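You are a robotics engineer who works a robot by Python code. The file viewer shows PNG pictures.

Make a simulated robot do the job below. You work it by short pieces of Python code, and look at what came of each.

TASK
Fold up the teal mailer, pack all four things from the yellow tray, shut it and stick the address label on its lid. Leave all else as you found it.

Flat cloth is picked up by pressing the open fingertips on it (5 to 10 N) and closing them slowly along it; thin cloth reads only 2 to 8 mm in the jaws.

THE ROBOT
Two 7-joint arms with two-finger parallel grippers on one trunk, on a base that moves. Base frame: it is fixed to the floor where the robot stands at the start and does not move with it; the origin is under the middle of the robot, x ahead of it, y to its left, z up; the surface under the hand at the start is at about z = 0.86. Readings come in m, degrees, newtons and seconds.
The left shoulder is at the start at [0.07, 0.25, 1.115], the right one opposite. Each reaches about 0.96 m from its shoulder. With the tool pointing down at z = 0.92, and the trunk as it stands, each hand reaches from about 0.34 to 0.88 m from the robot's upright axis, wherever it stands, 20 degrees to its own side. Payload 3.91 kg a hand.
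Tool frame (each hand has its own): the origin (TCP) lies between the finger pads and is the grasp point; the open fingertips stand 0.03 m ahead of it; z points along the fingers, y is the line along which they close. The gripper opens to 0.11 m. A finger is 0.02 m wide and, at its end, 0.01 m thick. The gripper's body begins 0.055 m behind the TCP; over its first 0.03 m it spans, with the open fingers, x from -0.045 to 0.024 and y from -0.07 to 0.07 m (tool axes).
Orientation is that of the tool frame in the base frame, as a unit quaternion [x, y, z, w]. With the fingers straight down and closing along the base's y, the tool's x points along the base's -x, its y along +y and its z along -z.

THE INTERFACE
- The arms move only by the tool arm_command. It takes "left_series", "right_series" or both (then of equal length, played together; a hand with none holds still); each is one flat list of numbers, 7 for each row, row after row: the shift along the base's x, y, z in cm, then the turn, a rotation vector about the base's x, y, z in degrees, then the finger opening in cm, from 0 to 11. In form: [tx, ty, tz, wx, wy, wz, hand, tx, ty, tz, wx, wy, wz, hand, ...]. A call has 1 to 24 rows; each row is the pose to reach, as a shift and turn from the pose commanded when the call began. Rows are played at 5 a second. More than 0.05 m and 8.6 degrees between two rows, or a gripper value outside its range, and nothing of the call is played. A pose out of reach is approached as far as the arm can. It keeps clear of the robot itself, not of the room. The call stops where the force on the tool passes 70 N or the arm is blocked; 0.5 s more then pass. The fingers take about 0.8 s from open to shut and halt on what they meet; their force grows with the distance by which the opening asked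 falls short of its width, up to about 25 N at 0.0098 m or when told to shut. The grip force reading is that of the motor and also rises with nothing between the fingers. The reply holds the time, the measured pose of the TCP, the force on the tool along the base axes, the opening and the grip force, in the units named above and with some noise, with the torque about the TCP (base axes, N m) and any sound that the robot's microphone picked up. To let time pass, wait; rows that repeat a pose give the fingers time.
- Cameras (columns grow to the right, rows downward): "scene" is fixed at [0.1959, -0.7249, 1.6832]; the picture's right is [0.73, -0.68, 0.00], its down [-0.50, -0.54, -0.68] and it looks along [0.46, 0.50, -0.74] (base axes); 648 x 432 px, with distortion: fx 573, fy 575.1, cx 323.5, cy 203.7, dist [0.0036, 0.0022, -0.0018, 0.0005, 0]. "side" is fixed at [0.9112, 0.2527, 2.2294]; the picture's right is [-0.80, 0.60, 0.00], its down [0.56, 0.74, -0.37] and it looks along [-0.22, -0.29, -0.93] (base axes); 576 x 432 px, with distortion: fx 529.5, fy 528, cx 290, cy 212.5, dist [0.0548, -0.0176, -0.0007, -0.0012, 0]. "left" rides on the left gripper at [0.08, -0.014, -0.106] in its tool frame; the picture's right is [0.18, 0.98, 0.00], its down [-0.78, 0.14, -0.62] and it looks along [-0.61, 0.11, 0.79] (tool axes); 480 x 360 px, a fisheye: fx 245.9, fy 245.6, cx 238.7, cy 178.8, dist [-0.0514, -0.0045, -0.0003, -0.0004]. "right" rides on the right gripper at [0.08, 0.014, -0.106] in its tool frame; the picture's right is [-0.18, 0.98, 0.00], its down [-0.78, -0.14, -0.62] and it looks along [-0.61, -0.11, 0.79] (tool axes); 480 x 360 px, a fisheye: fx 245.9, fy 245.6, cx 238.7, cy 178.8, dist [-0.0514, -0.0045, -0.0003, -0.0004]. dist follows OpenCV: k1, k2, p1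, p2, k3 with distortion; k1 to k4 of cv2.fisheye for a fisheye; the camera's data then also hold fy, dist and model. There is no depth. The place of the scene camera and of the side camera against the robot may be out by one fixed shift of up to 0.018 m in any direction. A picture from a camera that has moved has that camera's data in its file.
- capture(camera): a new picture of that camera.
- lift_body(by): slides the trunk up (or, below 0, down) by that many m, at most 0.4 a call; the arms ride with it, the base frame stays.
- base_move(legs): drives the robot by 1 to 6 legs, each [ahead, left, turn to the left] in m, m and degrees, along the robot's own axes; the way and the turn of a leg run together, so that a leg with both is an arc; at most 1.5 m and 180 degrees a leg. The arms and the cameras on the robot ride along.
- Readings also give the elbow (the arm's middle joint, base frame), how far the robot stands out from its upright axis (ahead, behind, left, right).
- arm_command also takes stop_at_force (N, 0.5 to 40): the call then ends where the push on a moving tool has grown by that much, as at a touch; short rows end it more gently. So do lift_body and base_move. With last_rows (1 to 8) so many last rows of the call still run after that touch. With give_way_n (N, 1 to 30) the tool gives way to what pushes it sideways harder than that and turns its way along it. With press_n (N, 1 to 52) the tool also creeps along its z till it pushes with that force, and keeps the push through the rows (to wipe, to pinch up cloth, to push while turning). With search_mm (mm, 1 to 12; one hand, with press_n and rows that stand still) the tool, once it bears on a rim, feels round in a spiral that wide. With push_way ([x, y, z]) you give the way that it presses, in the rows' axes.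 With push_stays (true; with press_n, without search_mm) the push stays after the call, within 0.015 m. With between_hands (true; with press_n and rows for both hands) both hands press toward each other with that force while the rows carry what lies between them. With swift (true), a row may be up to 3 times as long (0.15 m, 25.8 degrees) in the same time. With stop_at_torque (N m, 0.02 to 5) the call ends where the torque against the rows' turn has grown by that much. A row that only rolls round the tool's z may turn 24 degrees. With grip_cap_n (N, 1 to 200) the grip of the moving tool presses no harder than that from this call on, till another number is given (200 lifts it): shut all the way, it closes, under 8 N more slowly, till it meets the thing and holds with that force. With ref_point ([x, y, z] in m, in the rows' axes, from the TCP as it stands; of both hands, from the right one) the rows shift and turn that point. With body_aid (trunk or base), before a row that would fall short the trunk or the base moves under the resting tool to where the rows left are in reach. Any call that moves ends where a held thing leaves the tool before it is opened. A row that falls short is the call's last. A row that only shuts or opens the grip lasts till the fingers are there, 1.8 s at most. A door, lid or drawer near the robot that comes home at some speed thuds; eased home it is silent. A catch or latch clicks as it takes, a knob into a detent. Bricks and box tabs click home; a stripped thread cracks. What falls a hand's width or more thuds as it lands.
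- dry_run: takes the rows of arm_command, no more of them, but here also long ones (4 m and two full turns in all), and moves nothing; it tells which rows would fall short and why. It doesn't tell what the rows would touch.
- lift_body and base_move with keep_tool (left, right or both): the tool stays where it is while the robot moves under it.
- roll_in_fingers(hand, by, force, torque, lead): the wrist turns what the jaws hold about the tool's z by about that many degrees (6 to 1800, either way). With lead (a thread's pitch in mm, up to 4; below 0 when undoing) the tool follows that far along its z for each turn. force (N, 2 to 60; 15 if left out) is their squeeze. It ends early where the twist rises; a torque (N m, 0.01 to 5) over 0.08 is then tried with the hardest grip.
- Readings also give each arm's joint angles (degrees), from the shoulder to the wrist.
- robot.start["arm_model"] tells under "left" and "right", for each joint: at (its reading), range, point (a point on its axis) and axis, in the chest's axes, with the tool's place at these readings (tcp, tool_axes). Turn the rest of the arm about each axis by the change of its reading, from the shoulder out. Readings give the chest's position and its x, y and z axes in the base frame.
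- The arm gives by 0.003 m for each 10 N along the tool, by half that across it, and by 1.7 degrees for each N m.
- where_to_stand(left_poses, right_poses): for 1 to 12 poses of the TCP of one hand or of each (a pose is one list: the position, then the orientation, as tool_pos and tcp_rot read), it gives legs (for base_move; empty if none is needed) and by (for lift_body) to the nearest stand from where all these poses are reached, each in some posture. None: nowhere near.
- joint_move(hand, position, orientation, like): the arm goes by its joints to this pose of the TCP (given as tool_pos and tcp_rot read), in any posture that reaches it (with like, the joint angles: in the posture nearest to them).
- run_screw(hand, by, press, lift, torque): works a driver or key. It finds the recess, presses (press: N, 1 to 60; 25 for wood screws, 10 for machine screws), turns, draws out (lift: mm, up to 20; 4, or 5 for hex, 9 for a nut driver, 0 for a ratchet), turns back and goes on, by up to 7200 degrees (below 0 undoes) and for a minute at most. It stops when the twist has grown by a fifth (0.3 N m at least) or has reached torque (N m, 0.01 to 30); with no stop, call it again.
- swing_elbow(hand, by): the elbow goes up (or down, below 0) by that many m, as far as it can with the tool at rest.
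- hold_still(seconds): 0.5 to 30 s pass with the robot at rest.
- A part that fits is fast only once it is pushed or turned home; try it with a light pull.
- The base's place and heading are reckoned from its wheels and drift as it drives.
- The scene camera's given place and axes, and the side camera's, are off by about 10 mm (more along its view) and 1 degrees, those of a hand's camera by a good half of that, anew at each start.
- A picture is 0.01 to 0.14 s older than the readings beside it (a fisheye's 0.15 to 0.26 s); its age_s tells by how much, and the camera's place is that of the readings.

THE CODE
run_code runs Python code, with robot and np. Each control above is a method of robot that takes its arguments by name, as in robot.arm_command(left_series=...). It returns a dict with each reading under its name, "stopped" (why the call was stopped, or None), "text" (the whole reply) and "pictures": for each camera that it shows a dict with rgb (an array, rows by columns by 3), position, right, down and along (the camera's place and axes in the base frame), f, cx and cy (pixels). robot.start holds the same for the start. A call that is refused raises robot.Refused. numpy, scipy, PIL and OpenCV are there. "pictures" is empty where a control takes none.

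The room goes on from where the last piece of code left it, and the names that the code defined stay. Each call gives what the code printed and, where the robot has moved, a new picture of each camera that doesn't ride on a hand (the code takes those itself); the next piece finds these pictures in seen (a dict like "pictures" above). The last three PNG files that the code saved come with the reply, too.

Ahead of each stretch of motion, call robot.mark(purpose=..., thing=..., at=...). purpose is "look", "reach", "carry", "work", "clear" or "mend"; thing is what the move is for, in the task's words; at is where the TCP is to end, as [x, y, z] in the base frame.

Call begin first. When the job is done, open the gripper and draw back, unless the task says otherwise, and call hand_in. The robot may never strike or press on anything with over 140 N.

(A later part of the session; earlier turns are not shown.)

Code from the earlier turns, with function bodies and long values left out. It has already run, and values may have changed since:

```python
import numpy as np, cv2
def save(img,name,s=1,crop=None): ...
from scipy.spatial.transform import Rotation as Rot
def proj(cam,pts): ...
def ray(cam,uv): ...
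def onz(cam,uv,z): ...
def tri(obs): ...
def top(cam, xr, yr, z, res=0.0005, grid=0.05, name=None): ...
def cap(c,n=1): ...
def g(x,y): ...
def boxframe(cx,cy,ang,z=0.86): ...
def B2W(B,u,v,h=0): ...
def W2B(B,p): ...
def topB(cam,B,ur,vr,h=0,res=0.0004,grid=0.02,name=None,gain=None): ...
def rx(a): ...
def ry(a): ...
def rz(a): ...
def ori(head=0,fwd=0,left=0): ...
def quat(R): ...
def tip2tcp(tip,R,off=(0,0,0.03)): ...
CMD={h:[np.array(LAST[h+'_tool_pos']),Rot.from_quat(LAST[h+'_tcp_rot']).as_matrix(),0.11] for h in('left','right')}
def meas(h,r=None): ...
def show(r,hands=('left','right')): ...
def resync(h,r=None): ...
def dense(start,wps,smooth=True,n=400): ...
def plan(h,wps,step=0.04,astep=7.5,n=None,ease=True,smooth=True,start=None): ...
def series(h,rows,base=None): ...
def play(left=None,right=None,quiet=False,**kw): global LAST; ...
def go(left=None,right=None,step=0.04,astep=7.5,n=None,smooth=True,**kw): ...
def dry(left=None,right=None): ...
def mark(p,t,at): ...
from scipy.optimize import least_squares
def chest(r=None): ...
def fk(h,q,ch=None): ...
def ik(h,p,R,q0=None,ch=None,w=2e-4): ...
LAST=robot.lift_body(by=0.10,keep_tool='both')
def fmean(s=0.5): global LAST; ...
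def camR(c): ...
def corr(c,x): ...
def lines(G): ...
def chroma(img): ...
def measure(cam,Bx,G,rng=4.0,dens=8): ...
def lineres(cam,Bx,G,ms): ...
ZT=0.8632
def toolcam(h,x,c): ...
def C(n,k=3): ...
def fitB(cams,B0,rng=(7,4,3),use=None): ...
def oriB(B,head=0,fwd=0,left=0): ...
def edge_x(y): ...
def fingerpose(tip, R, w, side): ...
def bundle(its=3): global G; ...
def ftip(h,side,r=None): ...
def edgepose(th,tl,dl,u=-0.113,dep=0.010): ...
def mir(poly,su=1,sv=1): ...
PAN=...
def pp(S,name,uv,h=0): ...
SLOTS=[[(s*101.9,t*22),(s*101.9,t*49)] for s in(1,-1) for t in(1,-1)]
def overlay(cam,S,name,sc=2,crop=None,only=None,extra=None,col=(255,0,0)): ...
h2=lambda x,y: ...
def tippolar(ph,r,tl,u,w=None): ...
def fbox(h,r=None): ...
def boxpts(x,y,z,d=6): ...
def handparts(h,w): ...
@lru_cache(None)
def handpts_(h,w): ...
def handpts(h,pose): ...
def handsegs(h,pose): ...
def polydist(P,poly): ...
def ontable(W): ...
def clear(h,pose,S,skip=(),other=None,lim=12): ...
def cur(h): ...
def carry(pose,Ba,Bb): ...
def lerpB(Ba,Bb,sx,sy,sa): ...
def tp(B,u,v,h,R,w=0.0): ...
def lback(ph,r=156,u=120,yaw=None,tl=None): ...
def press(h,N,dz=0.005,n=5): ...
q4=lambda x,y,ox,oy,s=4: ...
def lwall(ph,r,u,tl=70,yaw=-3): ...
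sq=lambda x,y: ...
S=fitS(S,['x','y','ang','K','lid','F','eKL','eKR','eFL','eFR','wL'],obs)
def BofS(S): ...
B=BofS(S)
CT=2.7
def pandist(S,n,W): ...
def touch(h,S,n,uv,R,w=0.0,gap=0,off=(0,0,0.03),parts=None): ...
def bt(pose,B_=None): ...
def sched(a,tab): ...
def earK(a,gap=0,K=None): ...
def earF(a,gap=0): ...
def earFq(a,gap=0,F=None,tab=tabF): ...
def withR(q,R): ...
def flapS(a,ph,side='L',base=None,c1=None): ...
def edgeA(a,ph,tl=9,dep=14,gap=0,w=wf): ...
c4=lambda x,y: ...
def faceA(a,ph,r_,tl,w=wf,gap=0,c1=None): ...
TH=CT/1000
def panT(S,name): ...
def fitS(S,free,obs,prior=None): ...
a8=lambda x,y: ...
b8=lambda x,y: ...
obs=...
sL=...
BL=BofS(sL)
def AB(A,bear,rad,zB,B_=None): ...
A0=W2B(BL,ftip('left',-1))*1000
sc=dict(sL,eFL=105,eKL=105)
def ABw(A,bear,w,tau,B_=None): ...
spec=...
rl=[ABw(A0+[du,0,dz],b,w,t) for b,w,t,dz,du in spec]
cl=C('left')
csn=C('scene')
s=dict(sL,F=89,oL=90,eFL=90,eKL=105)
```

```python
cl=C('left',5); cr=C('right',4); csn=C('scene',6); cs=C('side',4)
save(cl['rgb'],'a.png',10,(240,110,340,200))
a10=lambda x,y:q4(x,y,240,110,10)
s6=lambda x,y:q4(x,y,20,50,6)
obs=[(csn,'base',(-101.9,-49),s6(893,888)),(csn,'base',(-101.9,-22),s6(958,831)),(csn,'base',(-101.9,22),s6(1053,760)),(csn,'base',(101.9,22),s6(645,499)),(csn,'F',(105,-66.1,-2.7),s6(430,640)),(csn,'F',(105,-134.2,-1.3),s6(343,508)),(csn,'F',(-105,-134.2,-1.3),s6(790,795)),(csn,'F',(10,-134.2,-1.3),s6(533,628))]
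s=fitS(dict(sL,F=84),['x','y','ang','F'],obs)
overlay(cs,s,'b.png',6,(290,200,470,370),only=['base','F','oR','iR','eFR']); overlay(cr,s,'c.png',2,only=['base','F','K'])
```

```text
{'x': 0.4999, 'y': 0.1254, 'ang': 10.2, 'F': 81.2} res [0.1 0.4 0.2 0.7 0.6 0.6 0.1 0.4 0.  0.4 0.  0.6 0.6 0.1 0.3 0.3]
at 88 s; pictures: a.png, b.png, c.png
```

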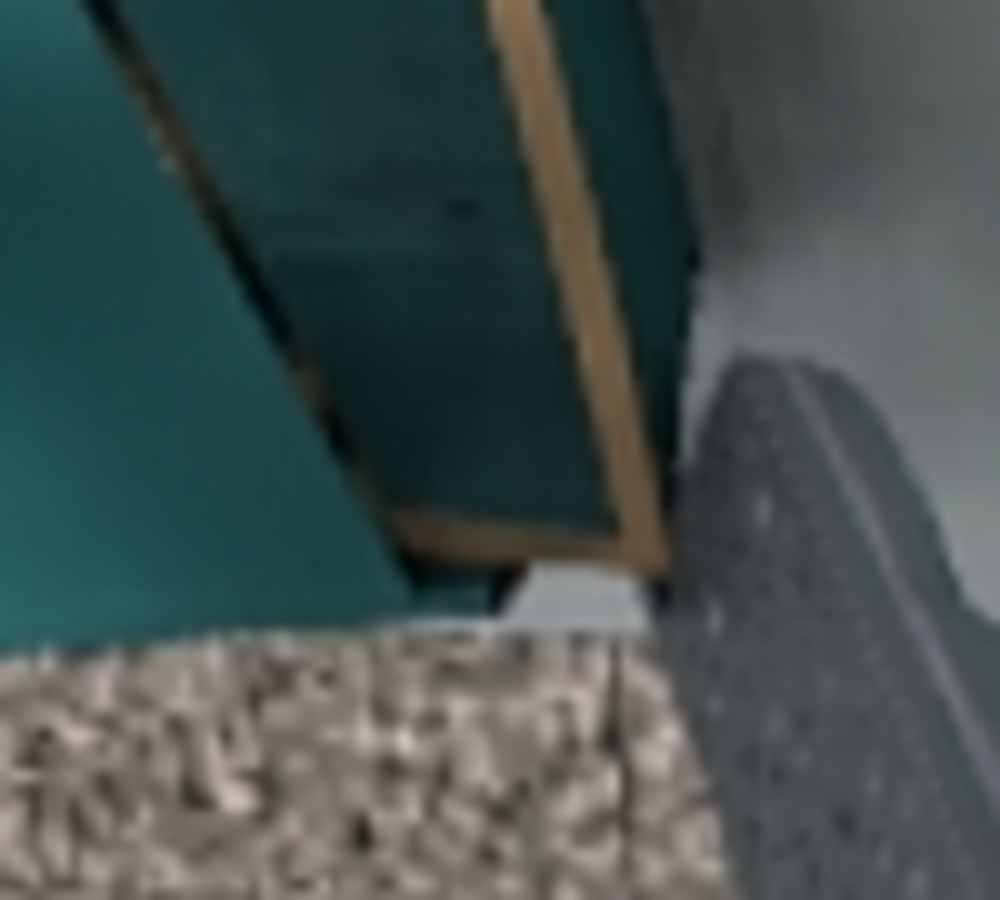

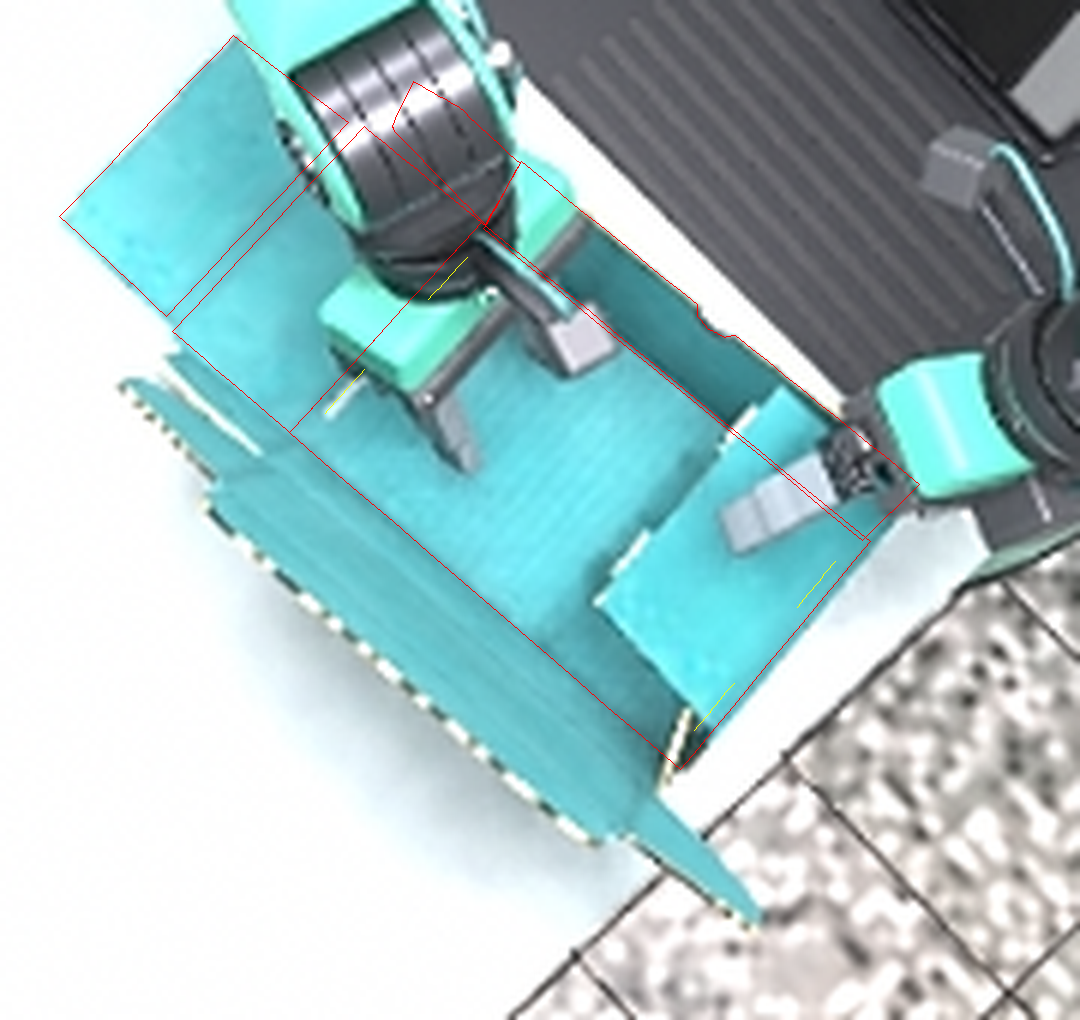

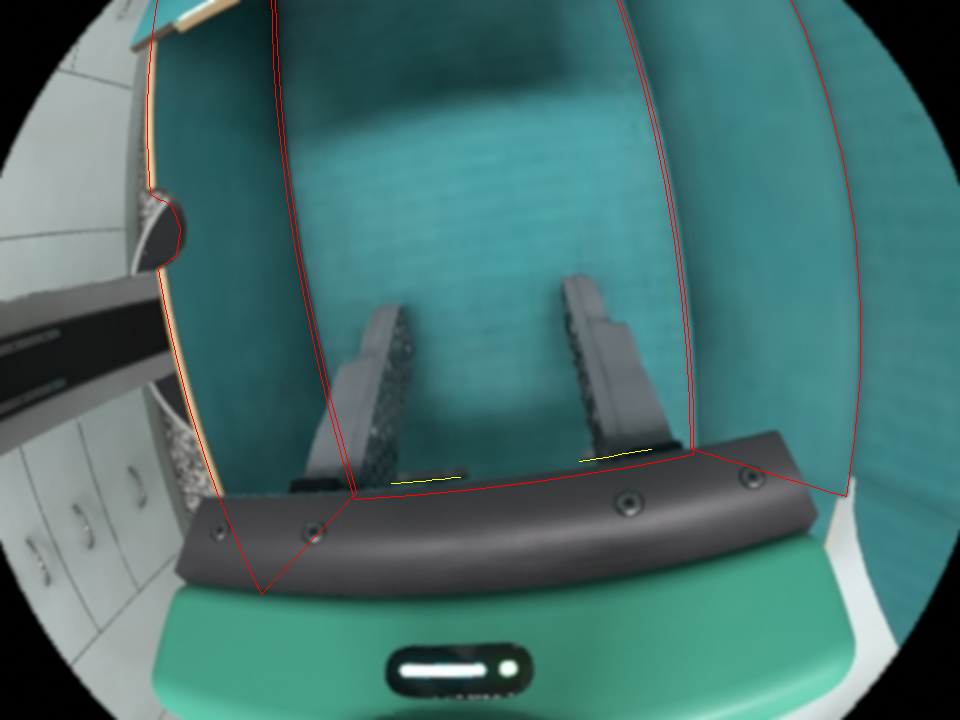

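```python
S.update(x=s['x'],y=s['y'],ang=s['ang']); B=BofS(S)
s=dict(S,F=81.5,eFL=90,eKL=107,K=60,oL=89,sL=45,iL=32)
csn=C('scene',12)
c2=dict(csn); c2['rgb']=np.clip((csn['rgb'].astype(float)/255)**0.55*255*1.1,0,255).astype(np.uint8)
overlay(c2,s,'a.png',12,(70,85,165,170),only=['eFL','eKL','oL','iL','sL','base']); overlay(c2,None,'b.png',12,(70,85,165,170))
c3=dict(cl); c3['rgb']=np.clip((cl['rgb'].astype(float)/255)**0.5*255*1.2,0,255).astype(np.uint8)
overlay(c3,None,'c.png',7,(200,40,340,190))
```

```text
at 88 s; pictures: a.png, b.png, c.png
```

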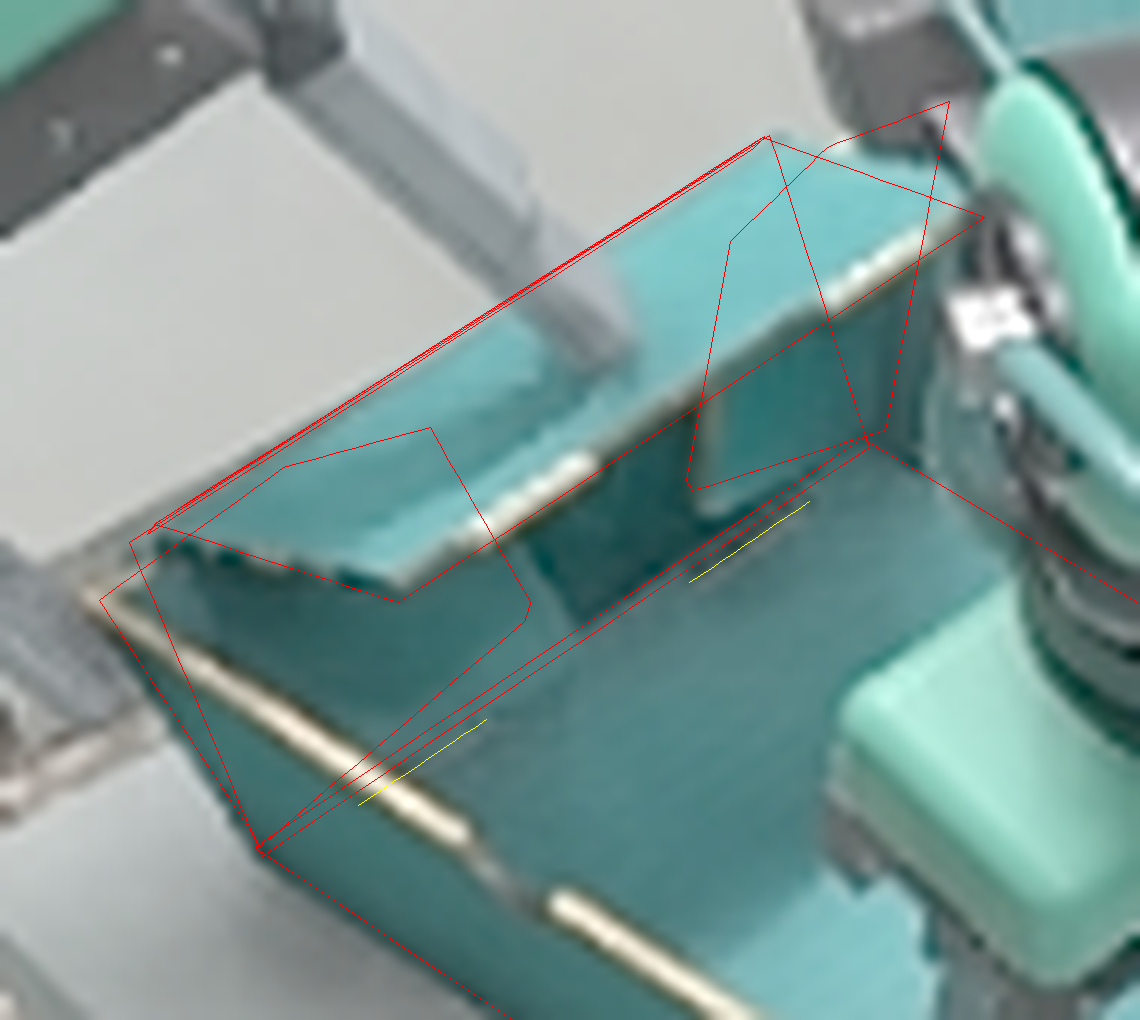

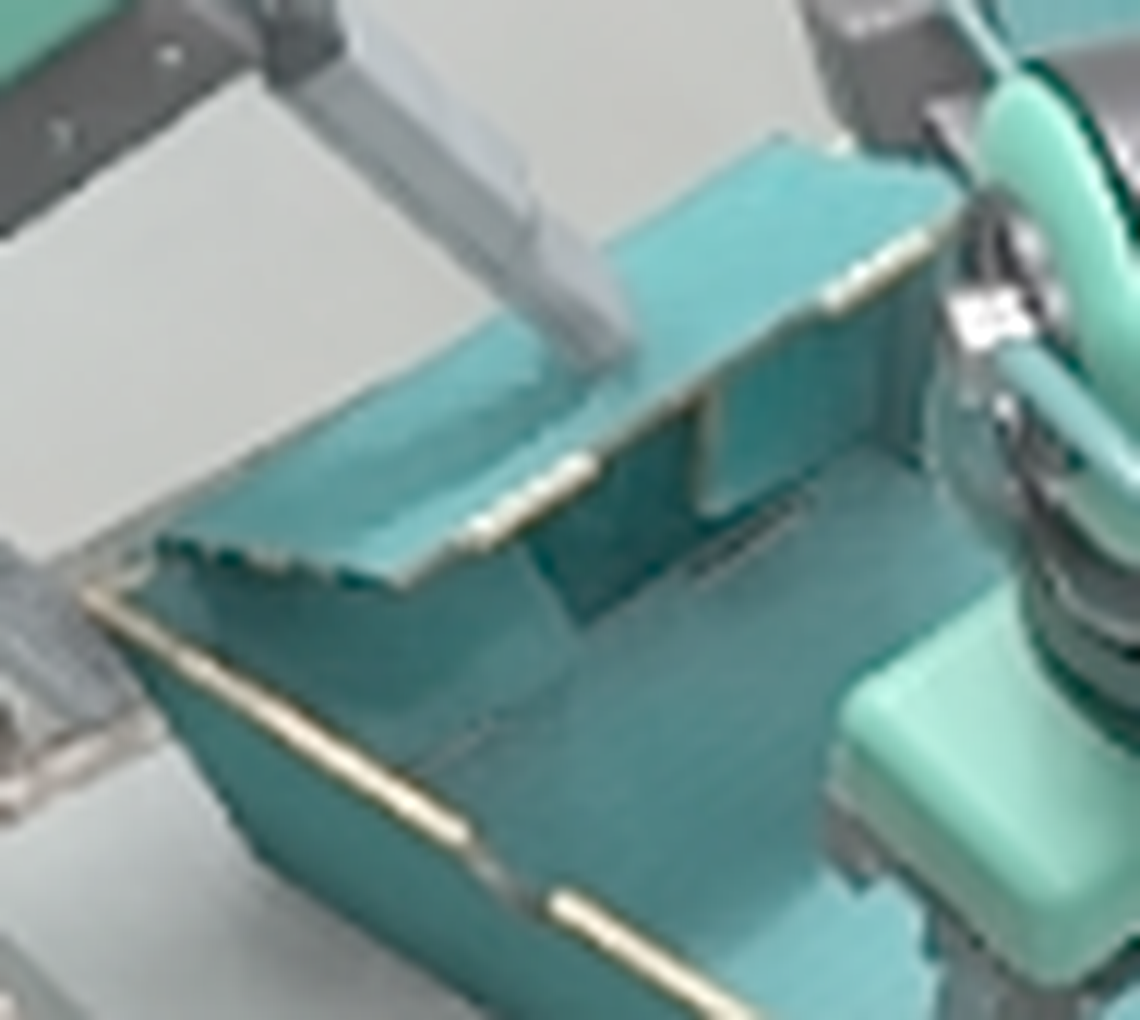

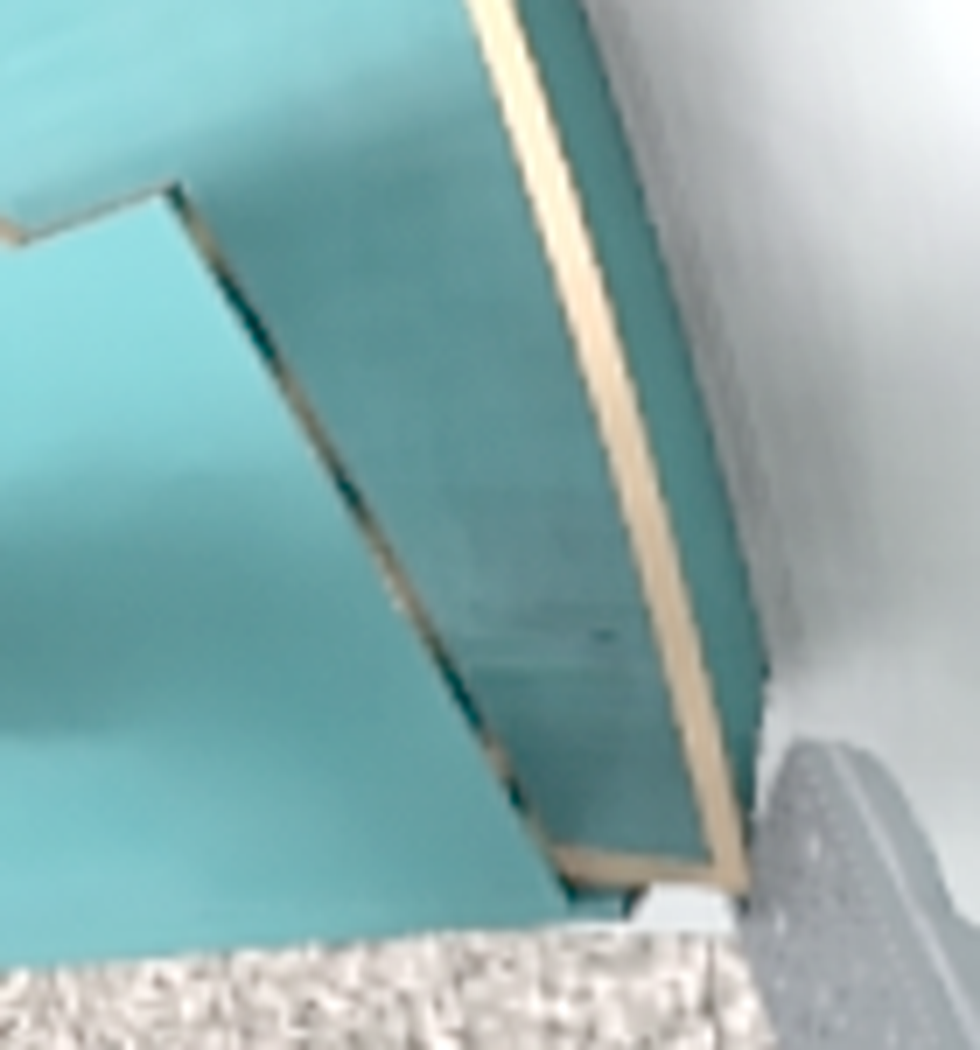

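```python
sc=dict(s,eFL=100)
def hookR(K,ld,tk,gap=0,u=-40,vv=298,w=0.05,tilt=22):
    s_=dict(sc,K=K,lid=ld,tuck=tk); R=oriB(B,-90,0,tilt)
    return touch('right',s_,'tuck',(u,vv),R,w,gap=gap,off=(0,w/2+0.005,0.03),parts=('tip+','fin+')),s_
hk,_=hookR(60,4,0,gap=6)
print(bt(hk))
Rw=[tp(B,-48,-5,40,oriB(B,-90,0,25),0.05),tp(B,-52,20,140,oriB(B,-90,0,24),0.05),tp(B,-48,95,238,oriB(B,-90,0,23),0.05),(hk[0]+[0,0,0.036],hk[1],0.05),hk]
rr=plan('right',Rw,step=0.04)
for i,q in enumerate(rr):
    c=clear('right',q,sc,lim=8,other=cur('left'))
    if c: print(i,bt(q),c)
for K,ld in[(70,6),(80,8),(87,10)]:
    q,s_=hookR(K,ld,2); print(K,bt(q),clear('right',q,s_,lim=8,other=cur('left')),clear('left',cur('left'),s_,lim=15,skip=('iL','F','eFL','oL','sL')))
d=dry(right=rr)
```

```text
[-40. 165. 194.]
8 [-43. 145. 235.] ['tip+/tuck 3']
9 [-40. 165. 213.] ['tip+/tuck 5', 'fin+/tuck 6']
10 [-40. 165. 194.] ['fin+/tuck 5']
70 [-40. 110. 219.] ['tip+/tuck 1', 'fin+/tuck 0'] []
80 [-40.  59. 229.] ['tip+/tuck 0', 'fin+/tuck 0'] []
87 [-40.  25. 230.] ['tip+/tuck 0', 'fin+/tuck 3'] []
every row is in reach
at 88 s; pictures: scene, side
```

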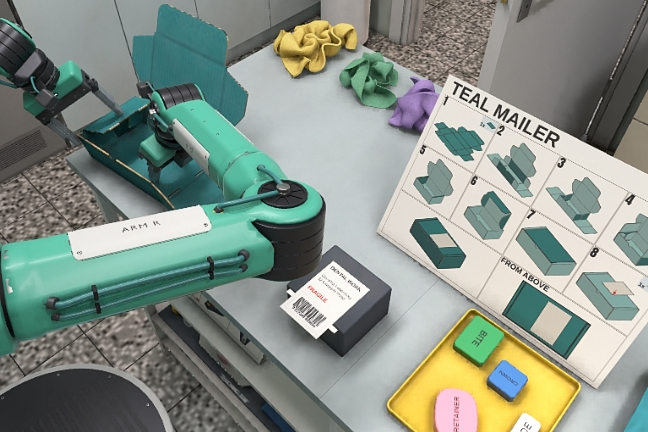

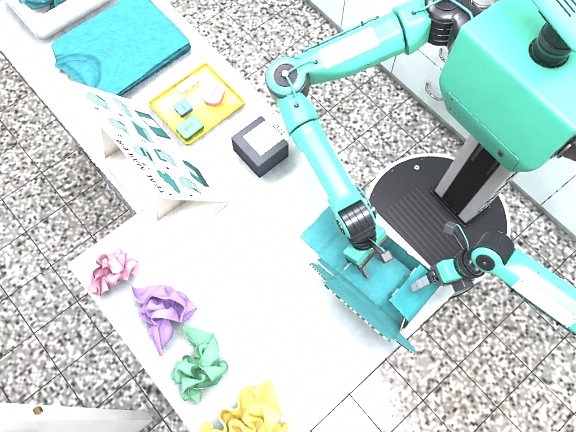

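```python
hk,_=hookR(60,4,0,gap=15)
Rw=[tp(B,-48,-5,40,oriB(B,-90,0,25),0.05),tp(B,-52,20,145,oriB(B,-90,0,24),0.05),tp(B,-48,95,252,oriB(B,-90,0,23),0.05),(hk[0]+[0,0,0.058]-B['v']*0.006,hk[1],0.05),(hk[0]+[0,0,0.006],hk[1],0.05)]
rr=plan('right',Rw,step=0.04)
for i,q in enumerate(rr):
    c=clear('right',q,sc,lim=10,other=cur('left'))
    if c: print(i,bt(q),c)
mark('reach','teal mailer',rr[-1][0])
r=play(right=rr+[rr[-1]])
cl=C('left'); csn=C('scene'); cs=C('side'); cr=C('right')
overlay(cl,sc,'a.png',2,only=['F','base','iL','K']); overlay(csn,sc,'b.png',5,(20,0,280,240)); overlay(cr,sc,'c.png',2)
```

```text
0 [-46.  -5.  13.] ['tip+/base 9', 'tip-/base 9']
t=91.1 stopped=None
 left tcp [0.4384 0.208  0.957 ] tip [0.4507 0.2031 0.9301] F [-0.1, -0.2, 1.9] T [-0.09, -0.16, 0.02] w 0.0920 g 0.8 q [69.4, 62.3, -85.3, 140.6, -129.0, 74.8, -29.8]
 right tcp [0.6786 0.1061 1.0839] tip [0.6766 0.1168 1.056 ] F [-0.2, 0.0, -0.4] T [0.01, -0.01, 0.03] w 0.0506 g 0.0 q [92.7, 4.8, -86.4, 61.9, -74.7, 78.9, -44.1]
 | right joints allow a turn about the tool's z of: [240.0, -120.0]
at 91 s; pictures: scene, side, a.png, b.png, c.png
```

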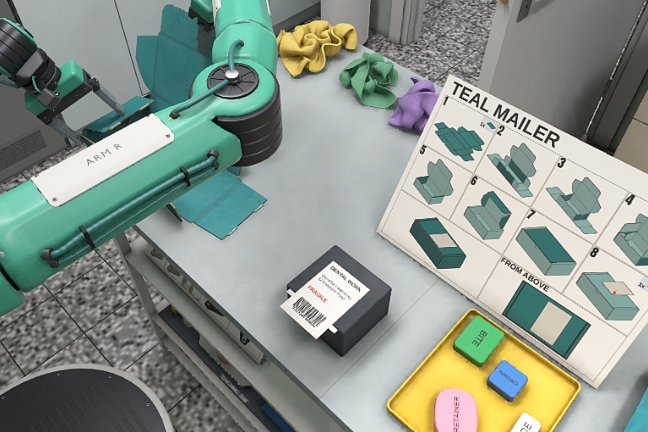

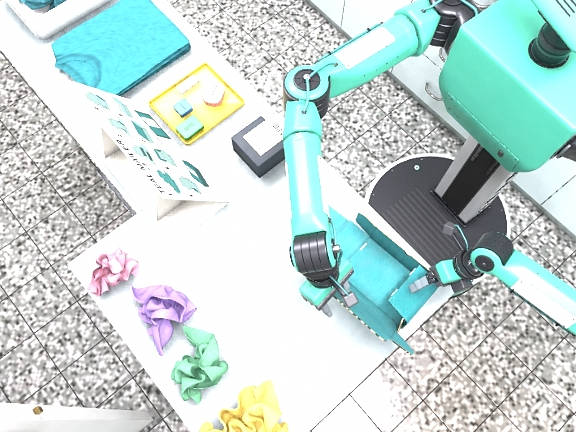

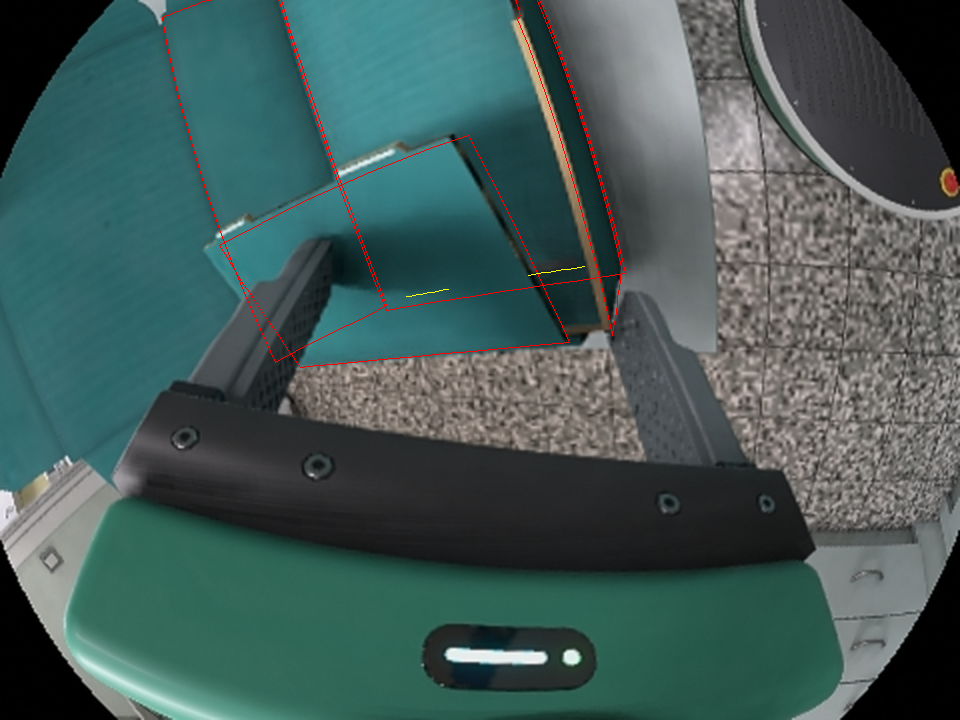

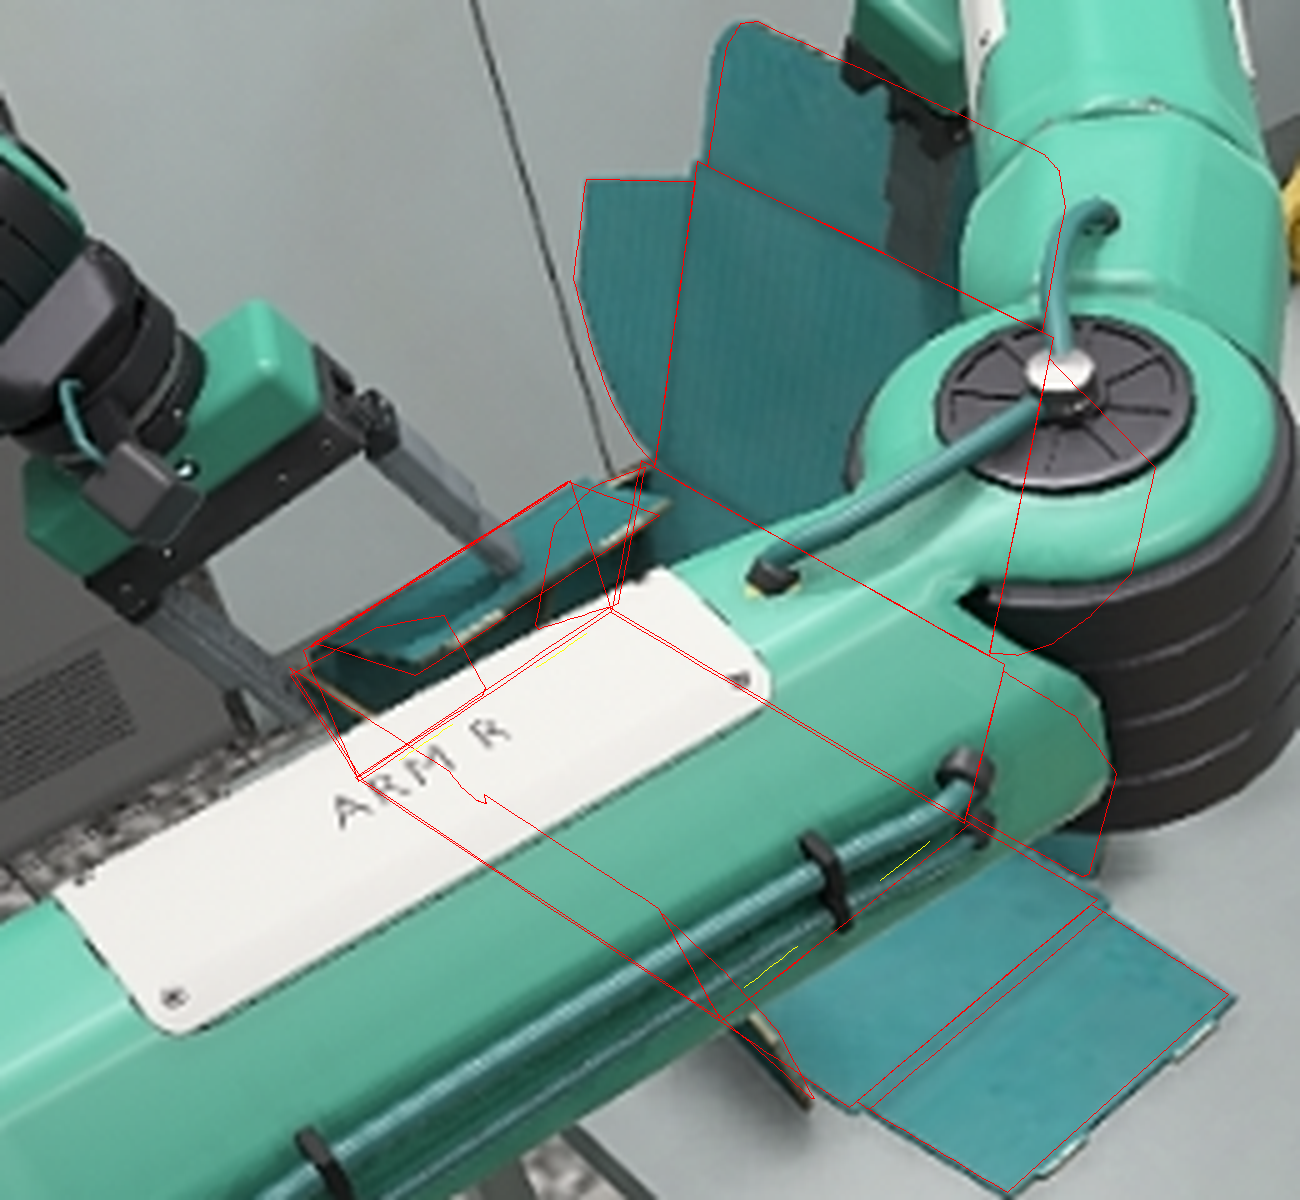

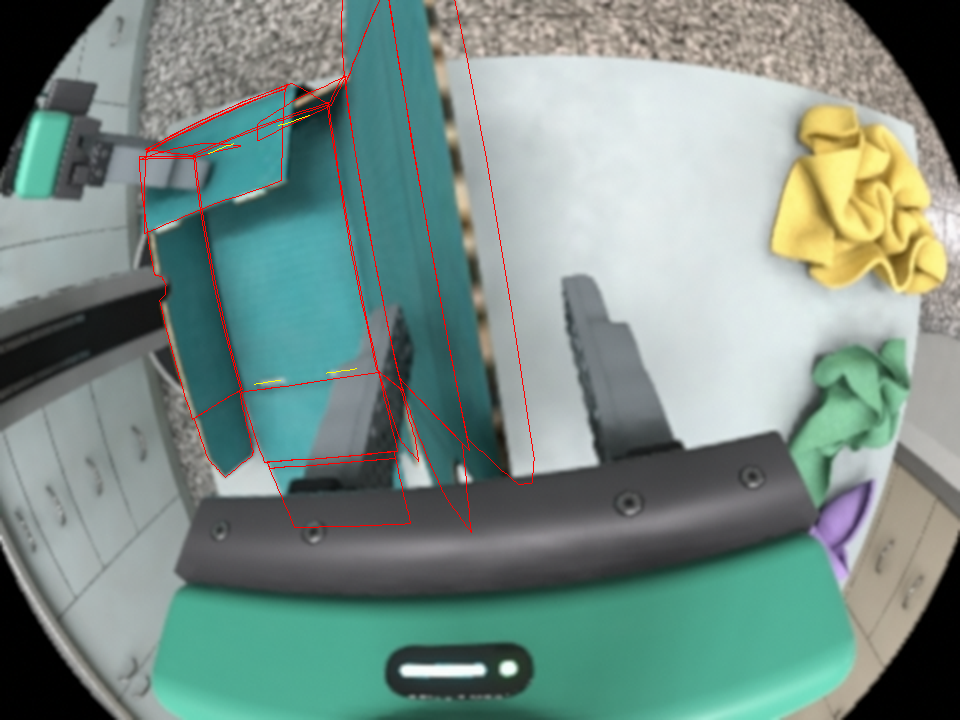

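```python
names=['cap','C','overlay','h2','q4','fitS','BofS','B2W','W2B','panT','pp','flapS','meas','cur','resync','show','ori','oriB','tp','fingerpose','ftip','withR','bt','plan','play','go','dry','press','fmean','fbox','mark','carry','lerpB','clear','touch','handsegs','ABw','hookR','edgeA','faceA','earK','earFq','save','top','topB']
print(SLOTS, TH, CT)
cs=C('scene'); cd=C('side'); cl=C('left'); cr=C('right')
overlay(cs,sc,'a.png',3,(150,20,480,260))
save(cl['rgb'],'b.png',2); save(cr['rgb'],'c.png',2)
```

```text
[[(101.9, 22), (101.9, 49)], [(101.9, -22), (101.9, -49)], [(-101.9, 22), (-101.9, 49)], [(-101.9, -22), (-101.9, -49)]] 0.0027 2.7
at 91 s; pictures: a.png, b.png, c.png
```

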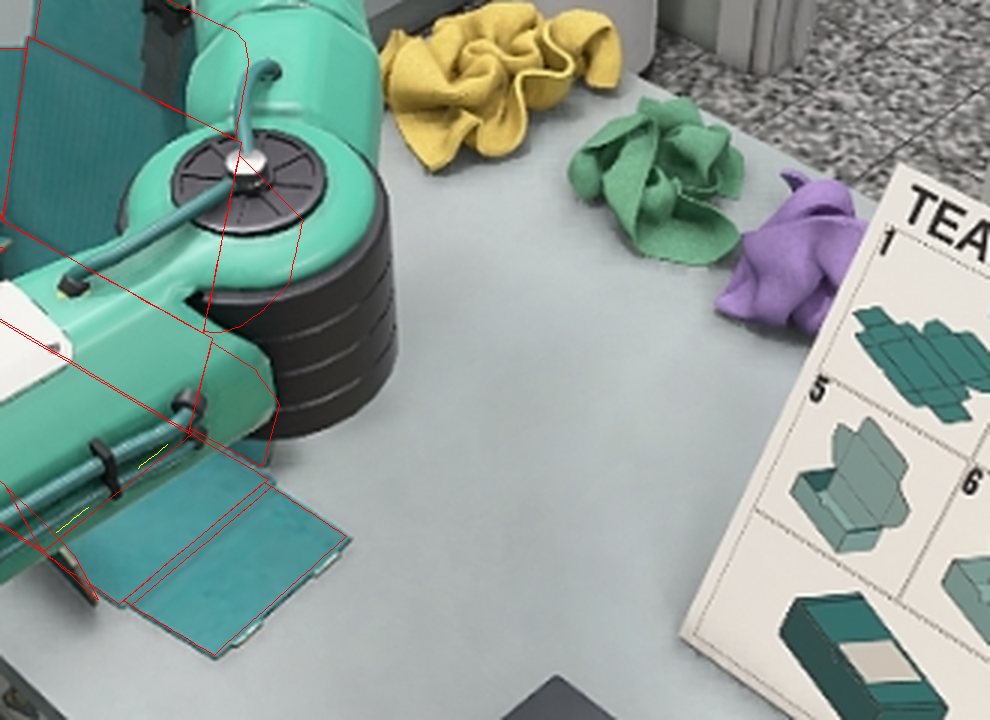

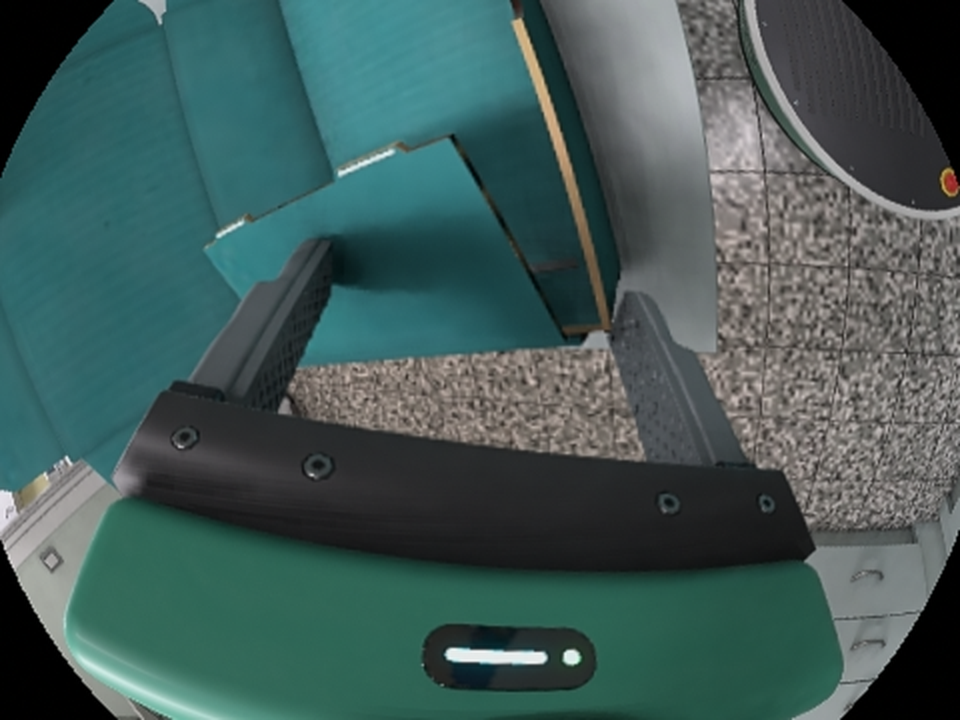

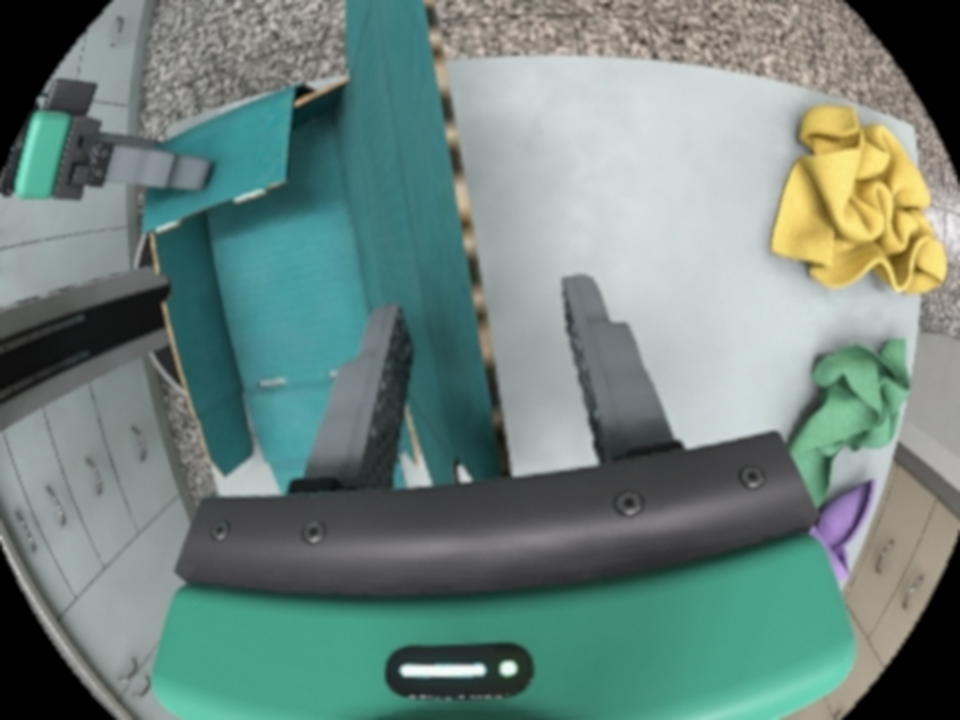

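```python
overlay(cd,sc,'a.png',3,(260,130,576,400))
overlay(cr,sc,'b.png',3,(40,0,360,260),extra=handsegs('left',cur('left'))[:48])
save(cs['rgb'],'c.png',1.6)
for K,ld,tk in [(62,4,2),(70,6,2),(80,8,2),(87,10,2)]:
    p,s_=hookR(K,ld,tk); print(K,bt(p),p[0].round(3),clear('right',p,s_,other=cur('left')))
show(LAST)
```

```text
62 [-40. 150. 202.] [0.656 0.102 1.093] ['tip+/tuck 3', 'fin+/tuck 0']
70 [-40. 110. 219.] [0.617 0.095 1.11 ] ['tip+/tuck 1', 'fin+/tuck 0']
80 [-40.  59. 229.] [0.567 0.085 1.12 ] ['tip+/tuck 0', 'fin+/tuck 0']
87 [-40.  25. 230.] [0.534 0.08  1.121] ['tip+/tuck 0', 'fin+/tuck 3']
t=91.1 stopped=None
 left tcp [0.4384 0.208  0.957 ] tip [0.4507 0.2031 0.9301] F [-0.1, -0.2, 1.9] T [-0.09, -0.16, 0.02] w 0.0920 g 0.8 q [69.4, 62.3, -85.3, 140.6, -129.0, 74.8, -29.8]
 right tcp [0.6786 0.1061 1.0839] tip [0.6766 0.1168 1.056 ] F [-0.2, 0.0, -0.4] T [0.01, -0.01, 0.03] w 0.0506 g 0.0 q [92.7, 4.8, -86.4, 61.9, -74.7, 78.9, -44.1]
 | right joints allow a turn about the tool's z of: [240.0, -120.0]
at 91 s; pictures: a.png, b.png, c.png
```

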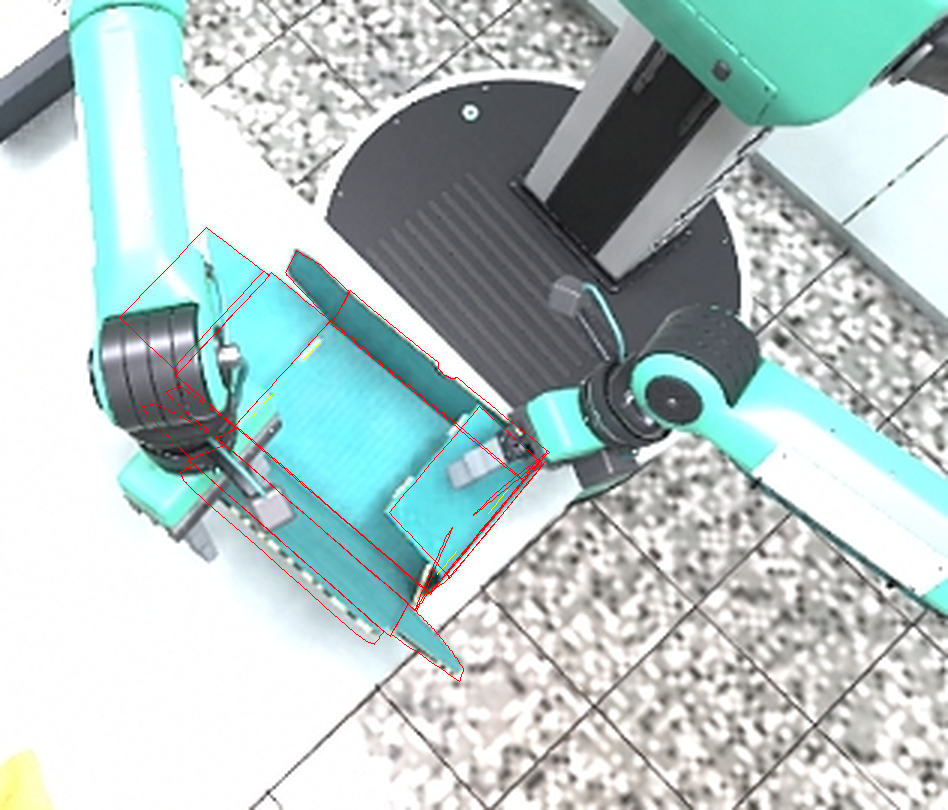

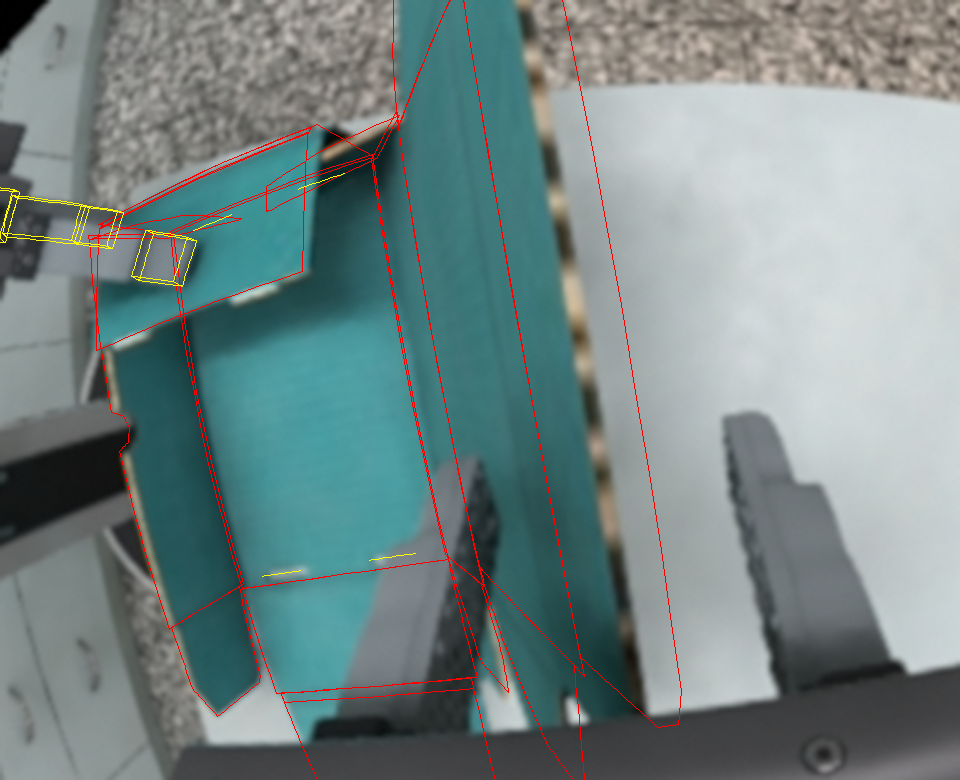

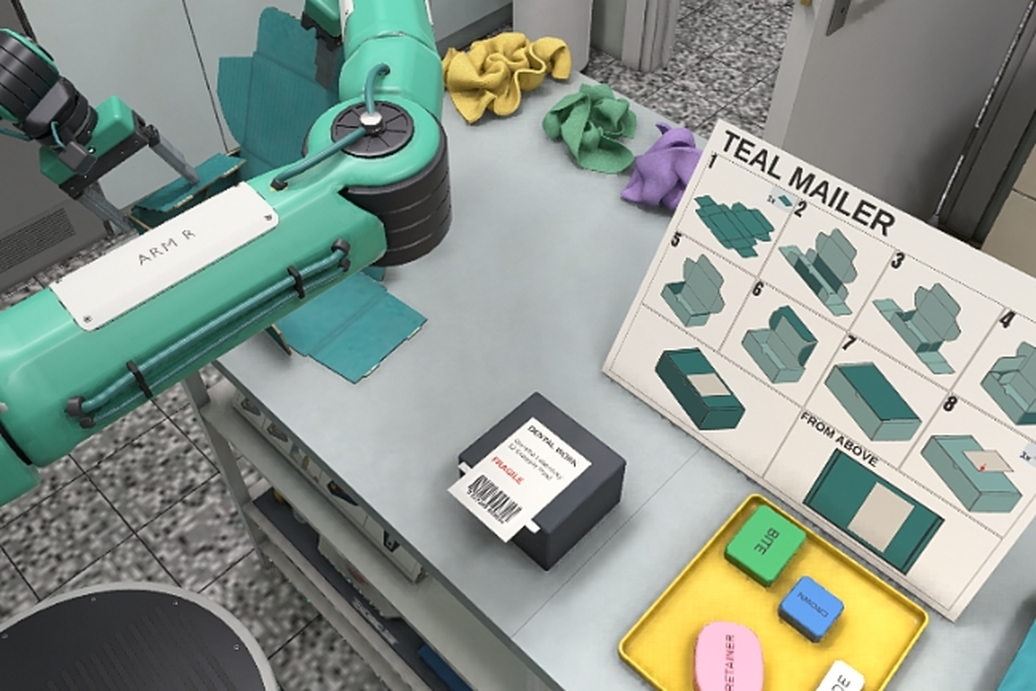

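```python
resync('right')
wp=[hookR(*a)[0] for a in [(62,4,2),(70,6,2),(80,8,2)]]
mark('work','back wall of the teal mailer',wp[-1][0])
r=go(right=wp,step=0.018)
cd=C('side'); cr=C('right'); cl=C('left')
s1=dict(sc,K=80,lid=8,tuck=2)
overlay(cd,s1,'a.png',3,(260,130,576,400))
overlay(cr,s1,'b.png',2)
overlay(cl,s1,'c.png',2)
```

```text
t=93.1 stopped=None
 left tcp [0.4383 0.2079 0.9566] tip [0.4506 0.203  0.9297] F [-0.5, 0.3, 1.2] T [-0.04, -0.05, -0.03] w 0.0915 g 0.2 q [69.7, 62.3, -85.2, 140.7, -128.5, 75.0, -30.0]
 right tcp [0.5677 0.0833 1.1206] tip [0.5657 0.0944 1.0928] F [0.3, 0.0, 0.0] T [0.01, -0.01, -0.03] w 0.0506 g 0.4 q [96.9, 15.4, -86.2, 89.4, -74.0, 75.6, -26.2]
 | right joints allow a turn about the tool's z of: [240.0, -140.0]
at 93 s; pictures: scene, side, a.png, b.png, c.png
```

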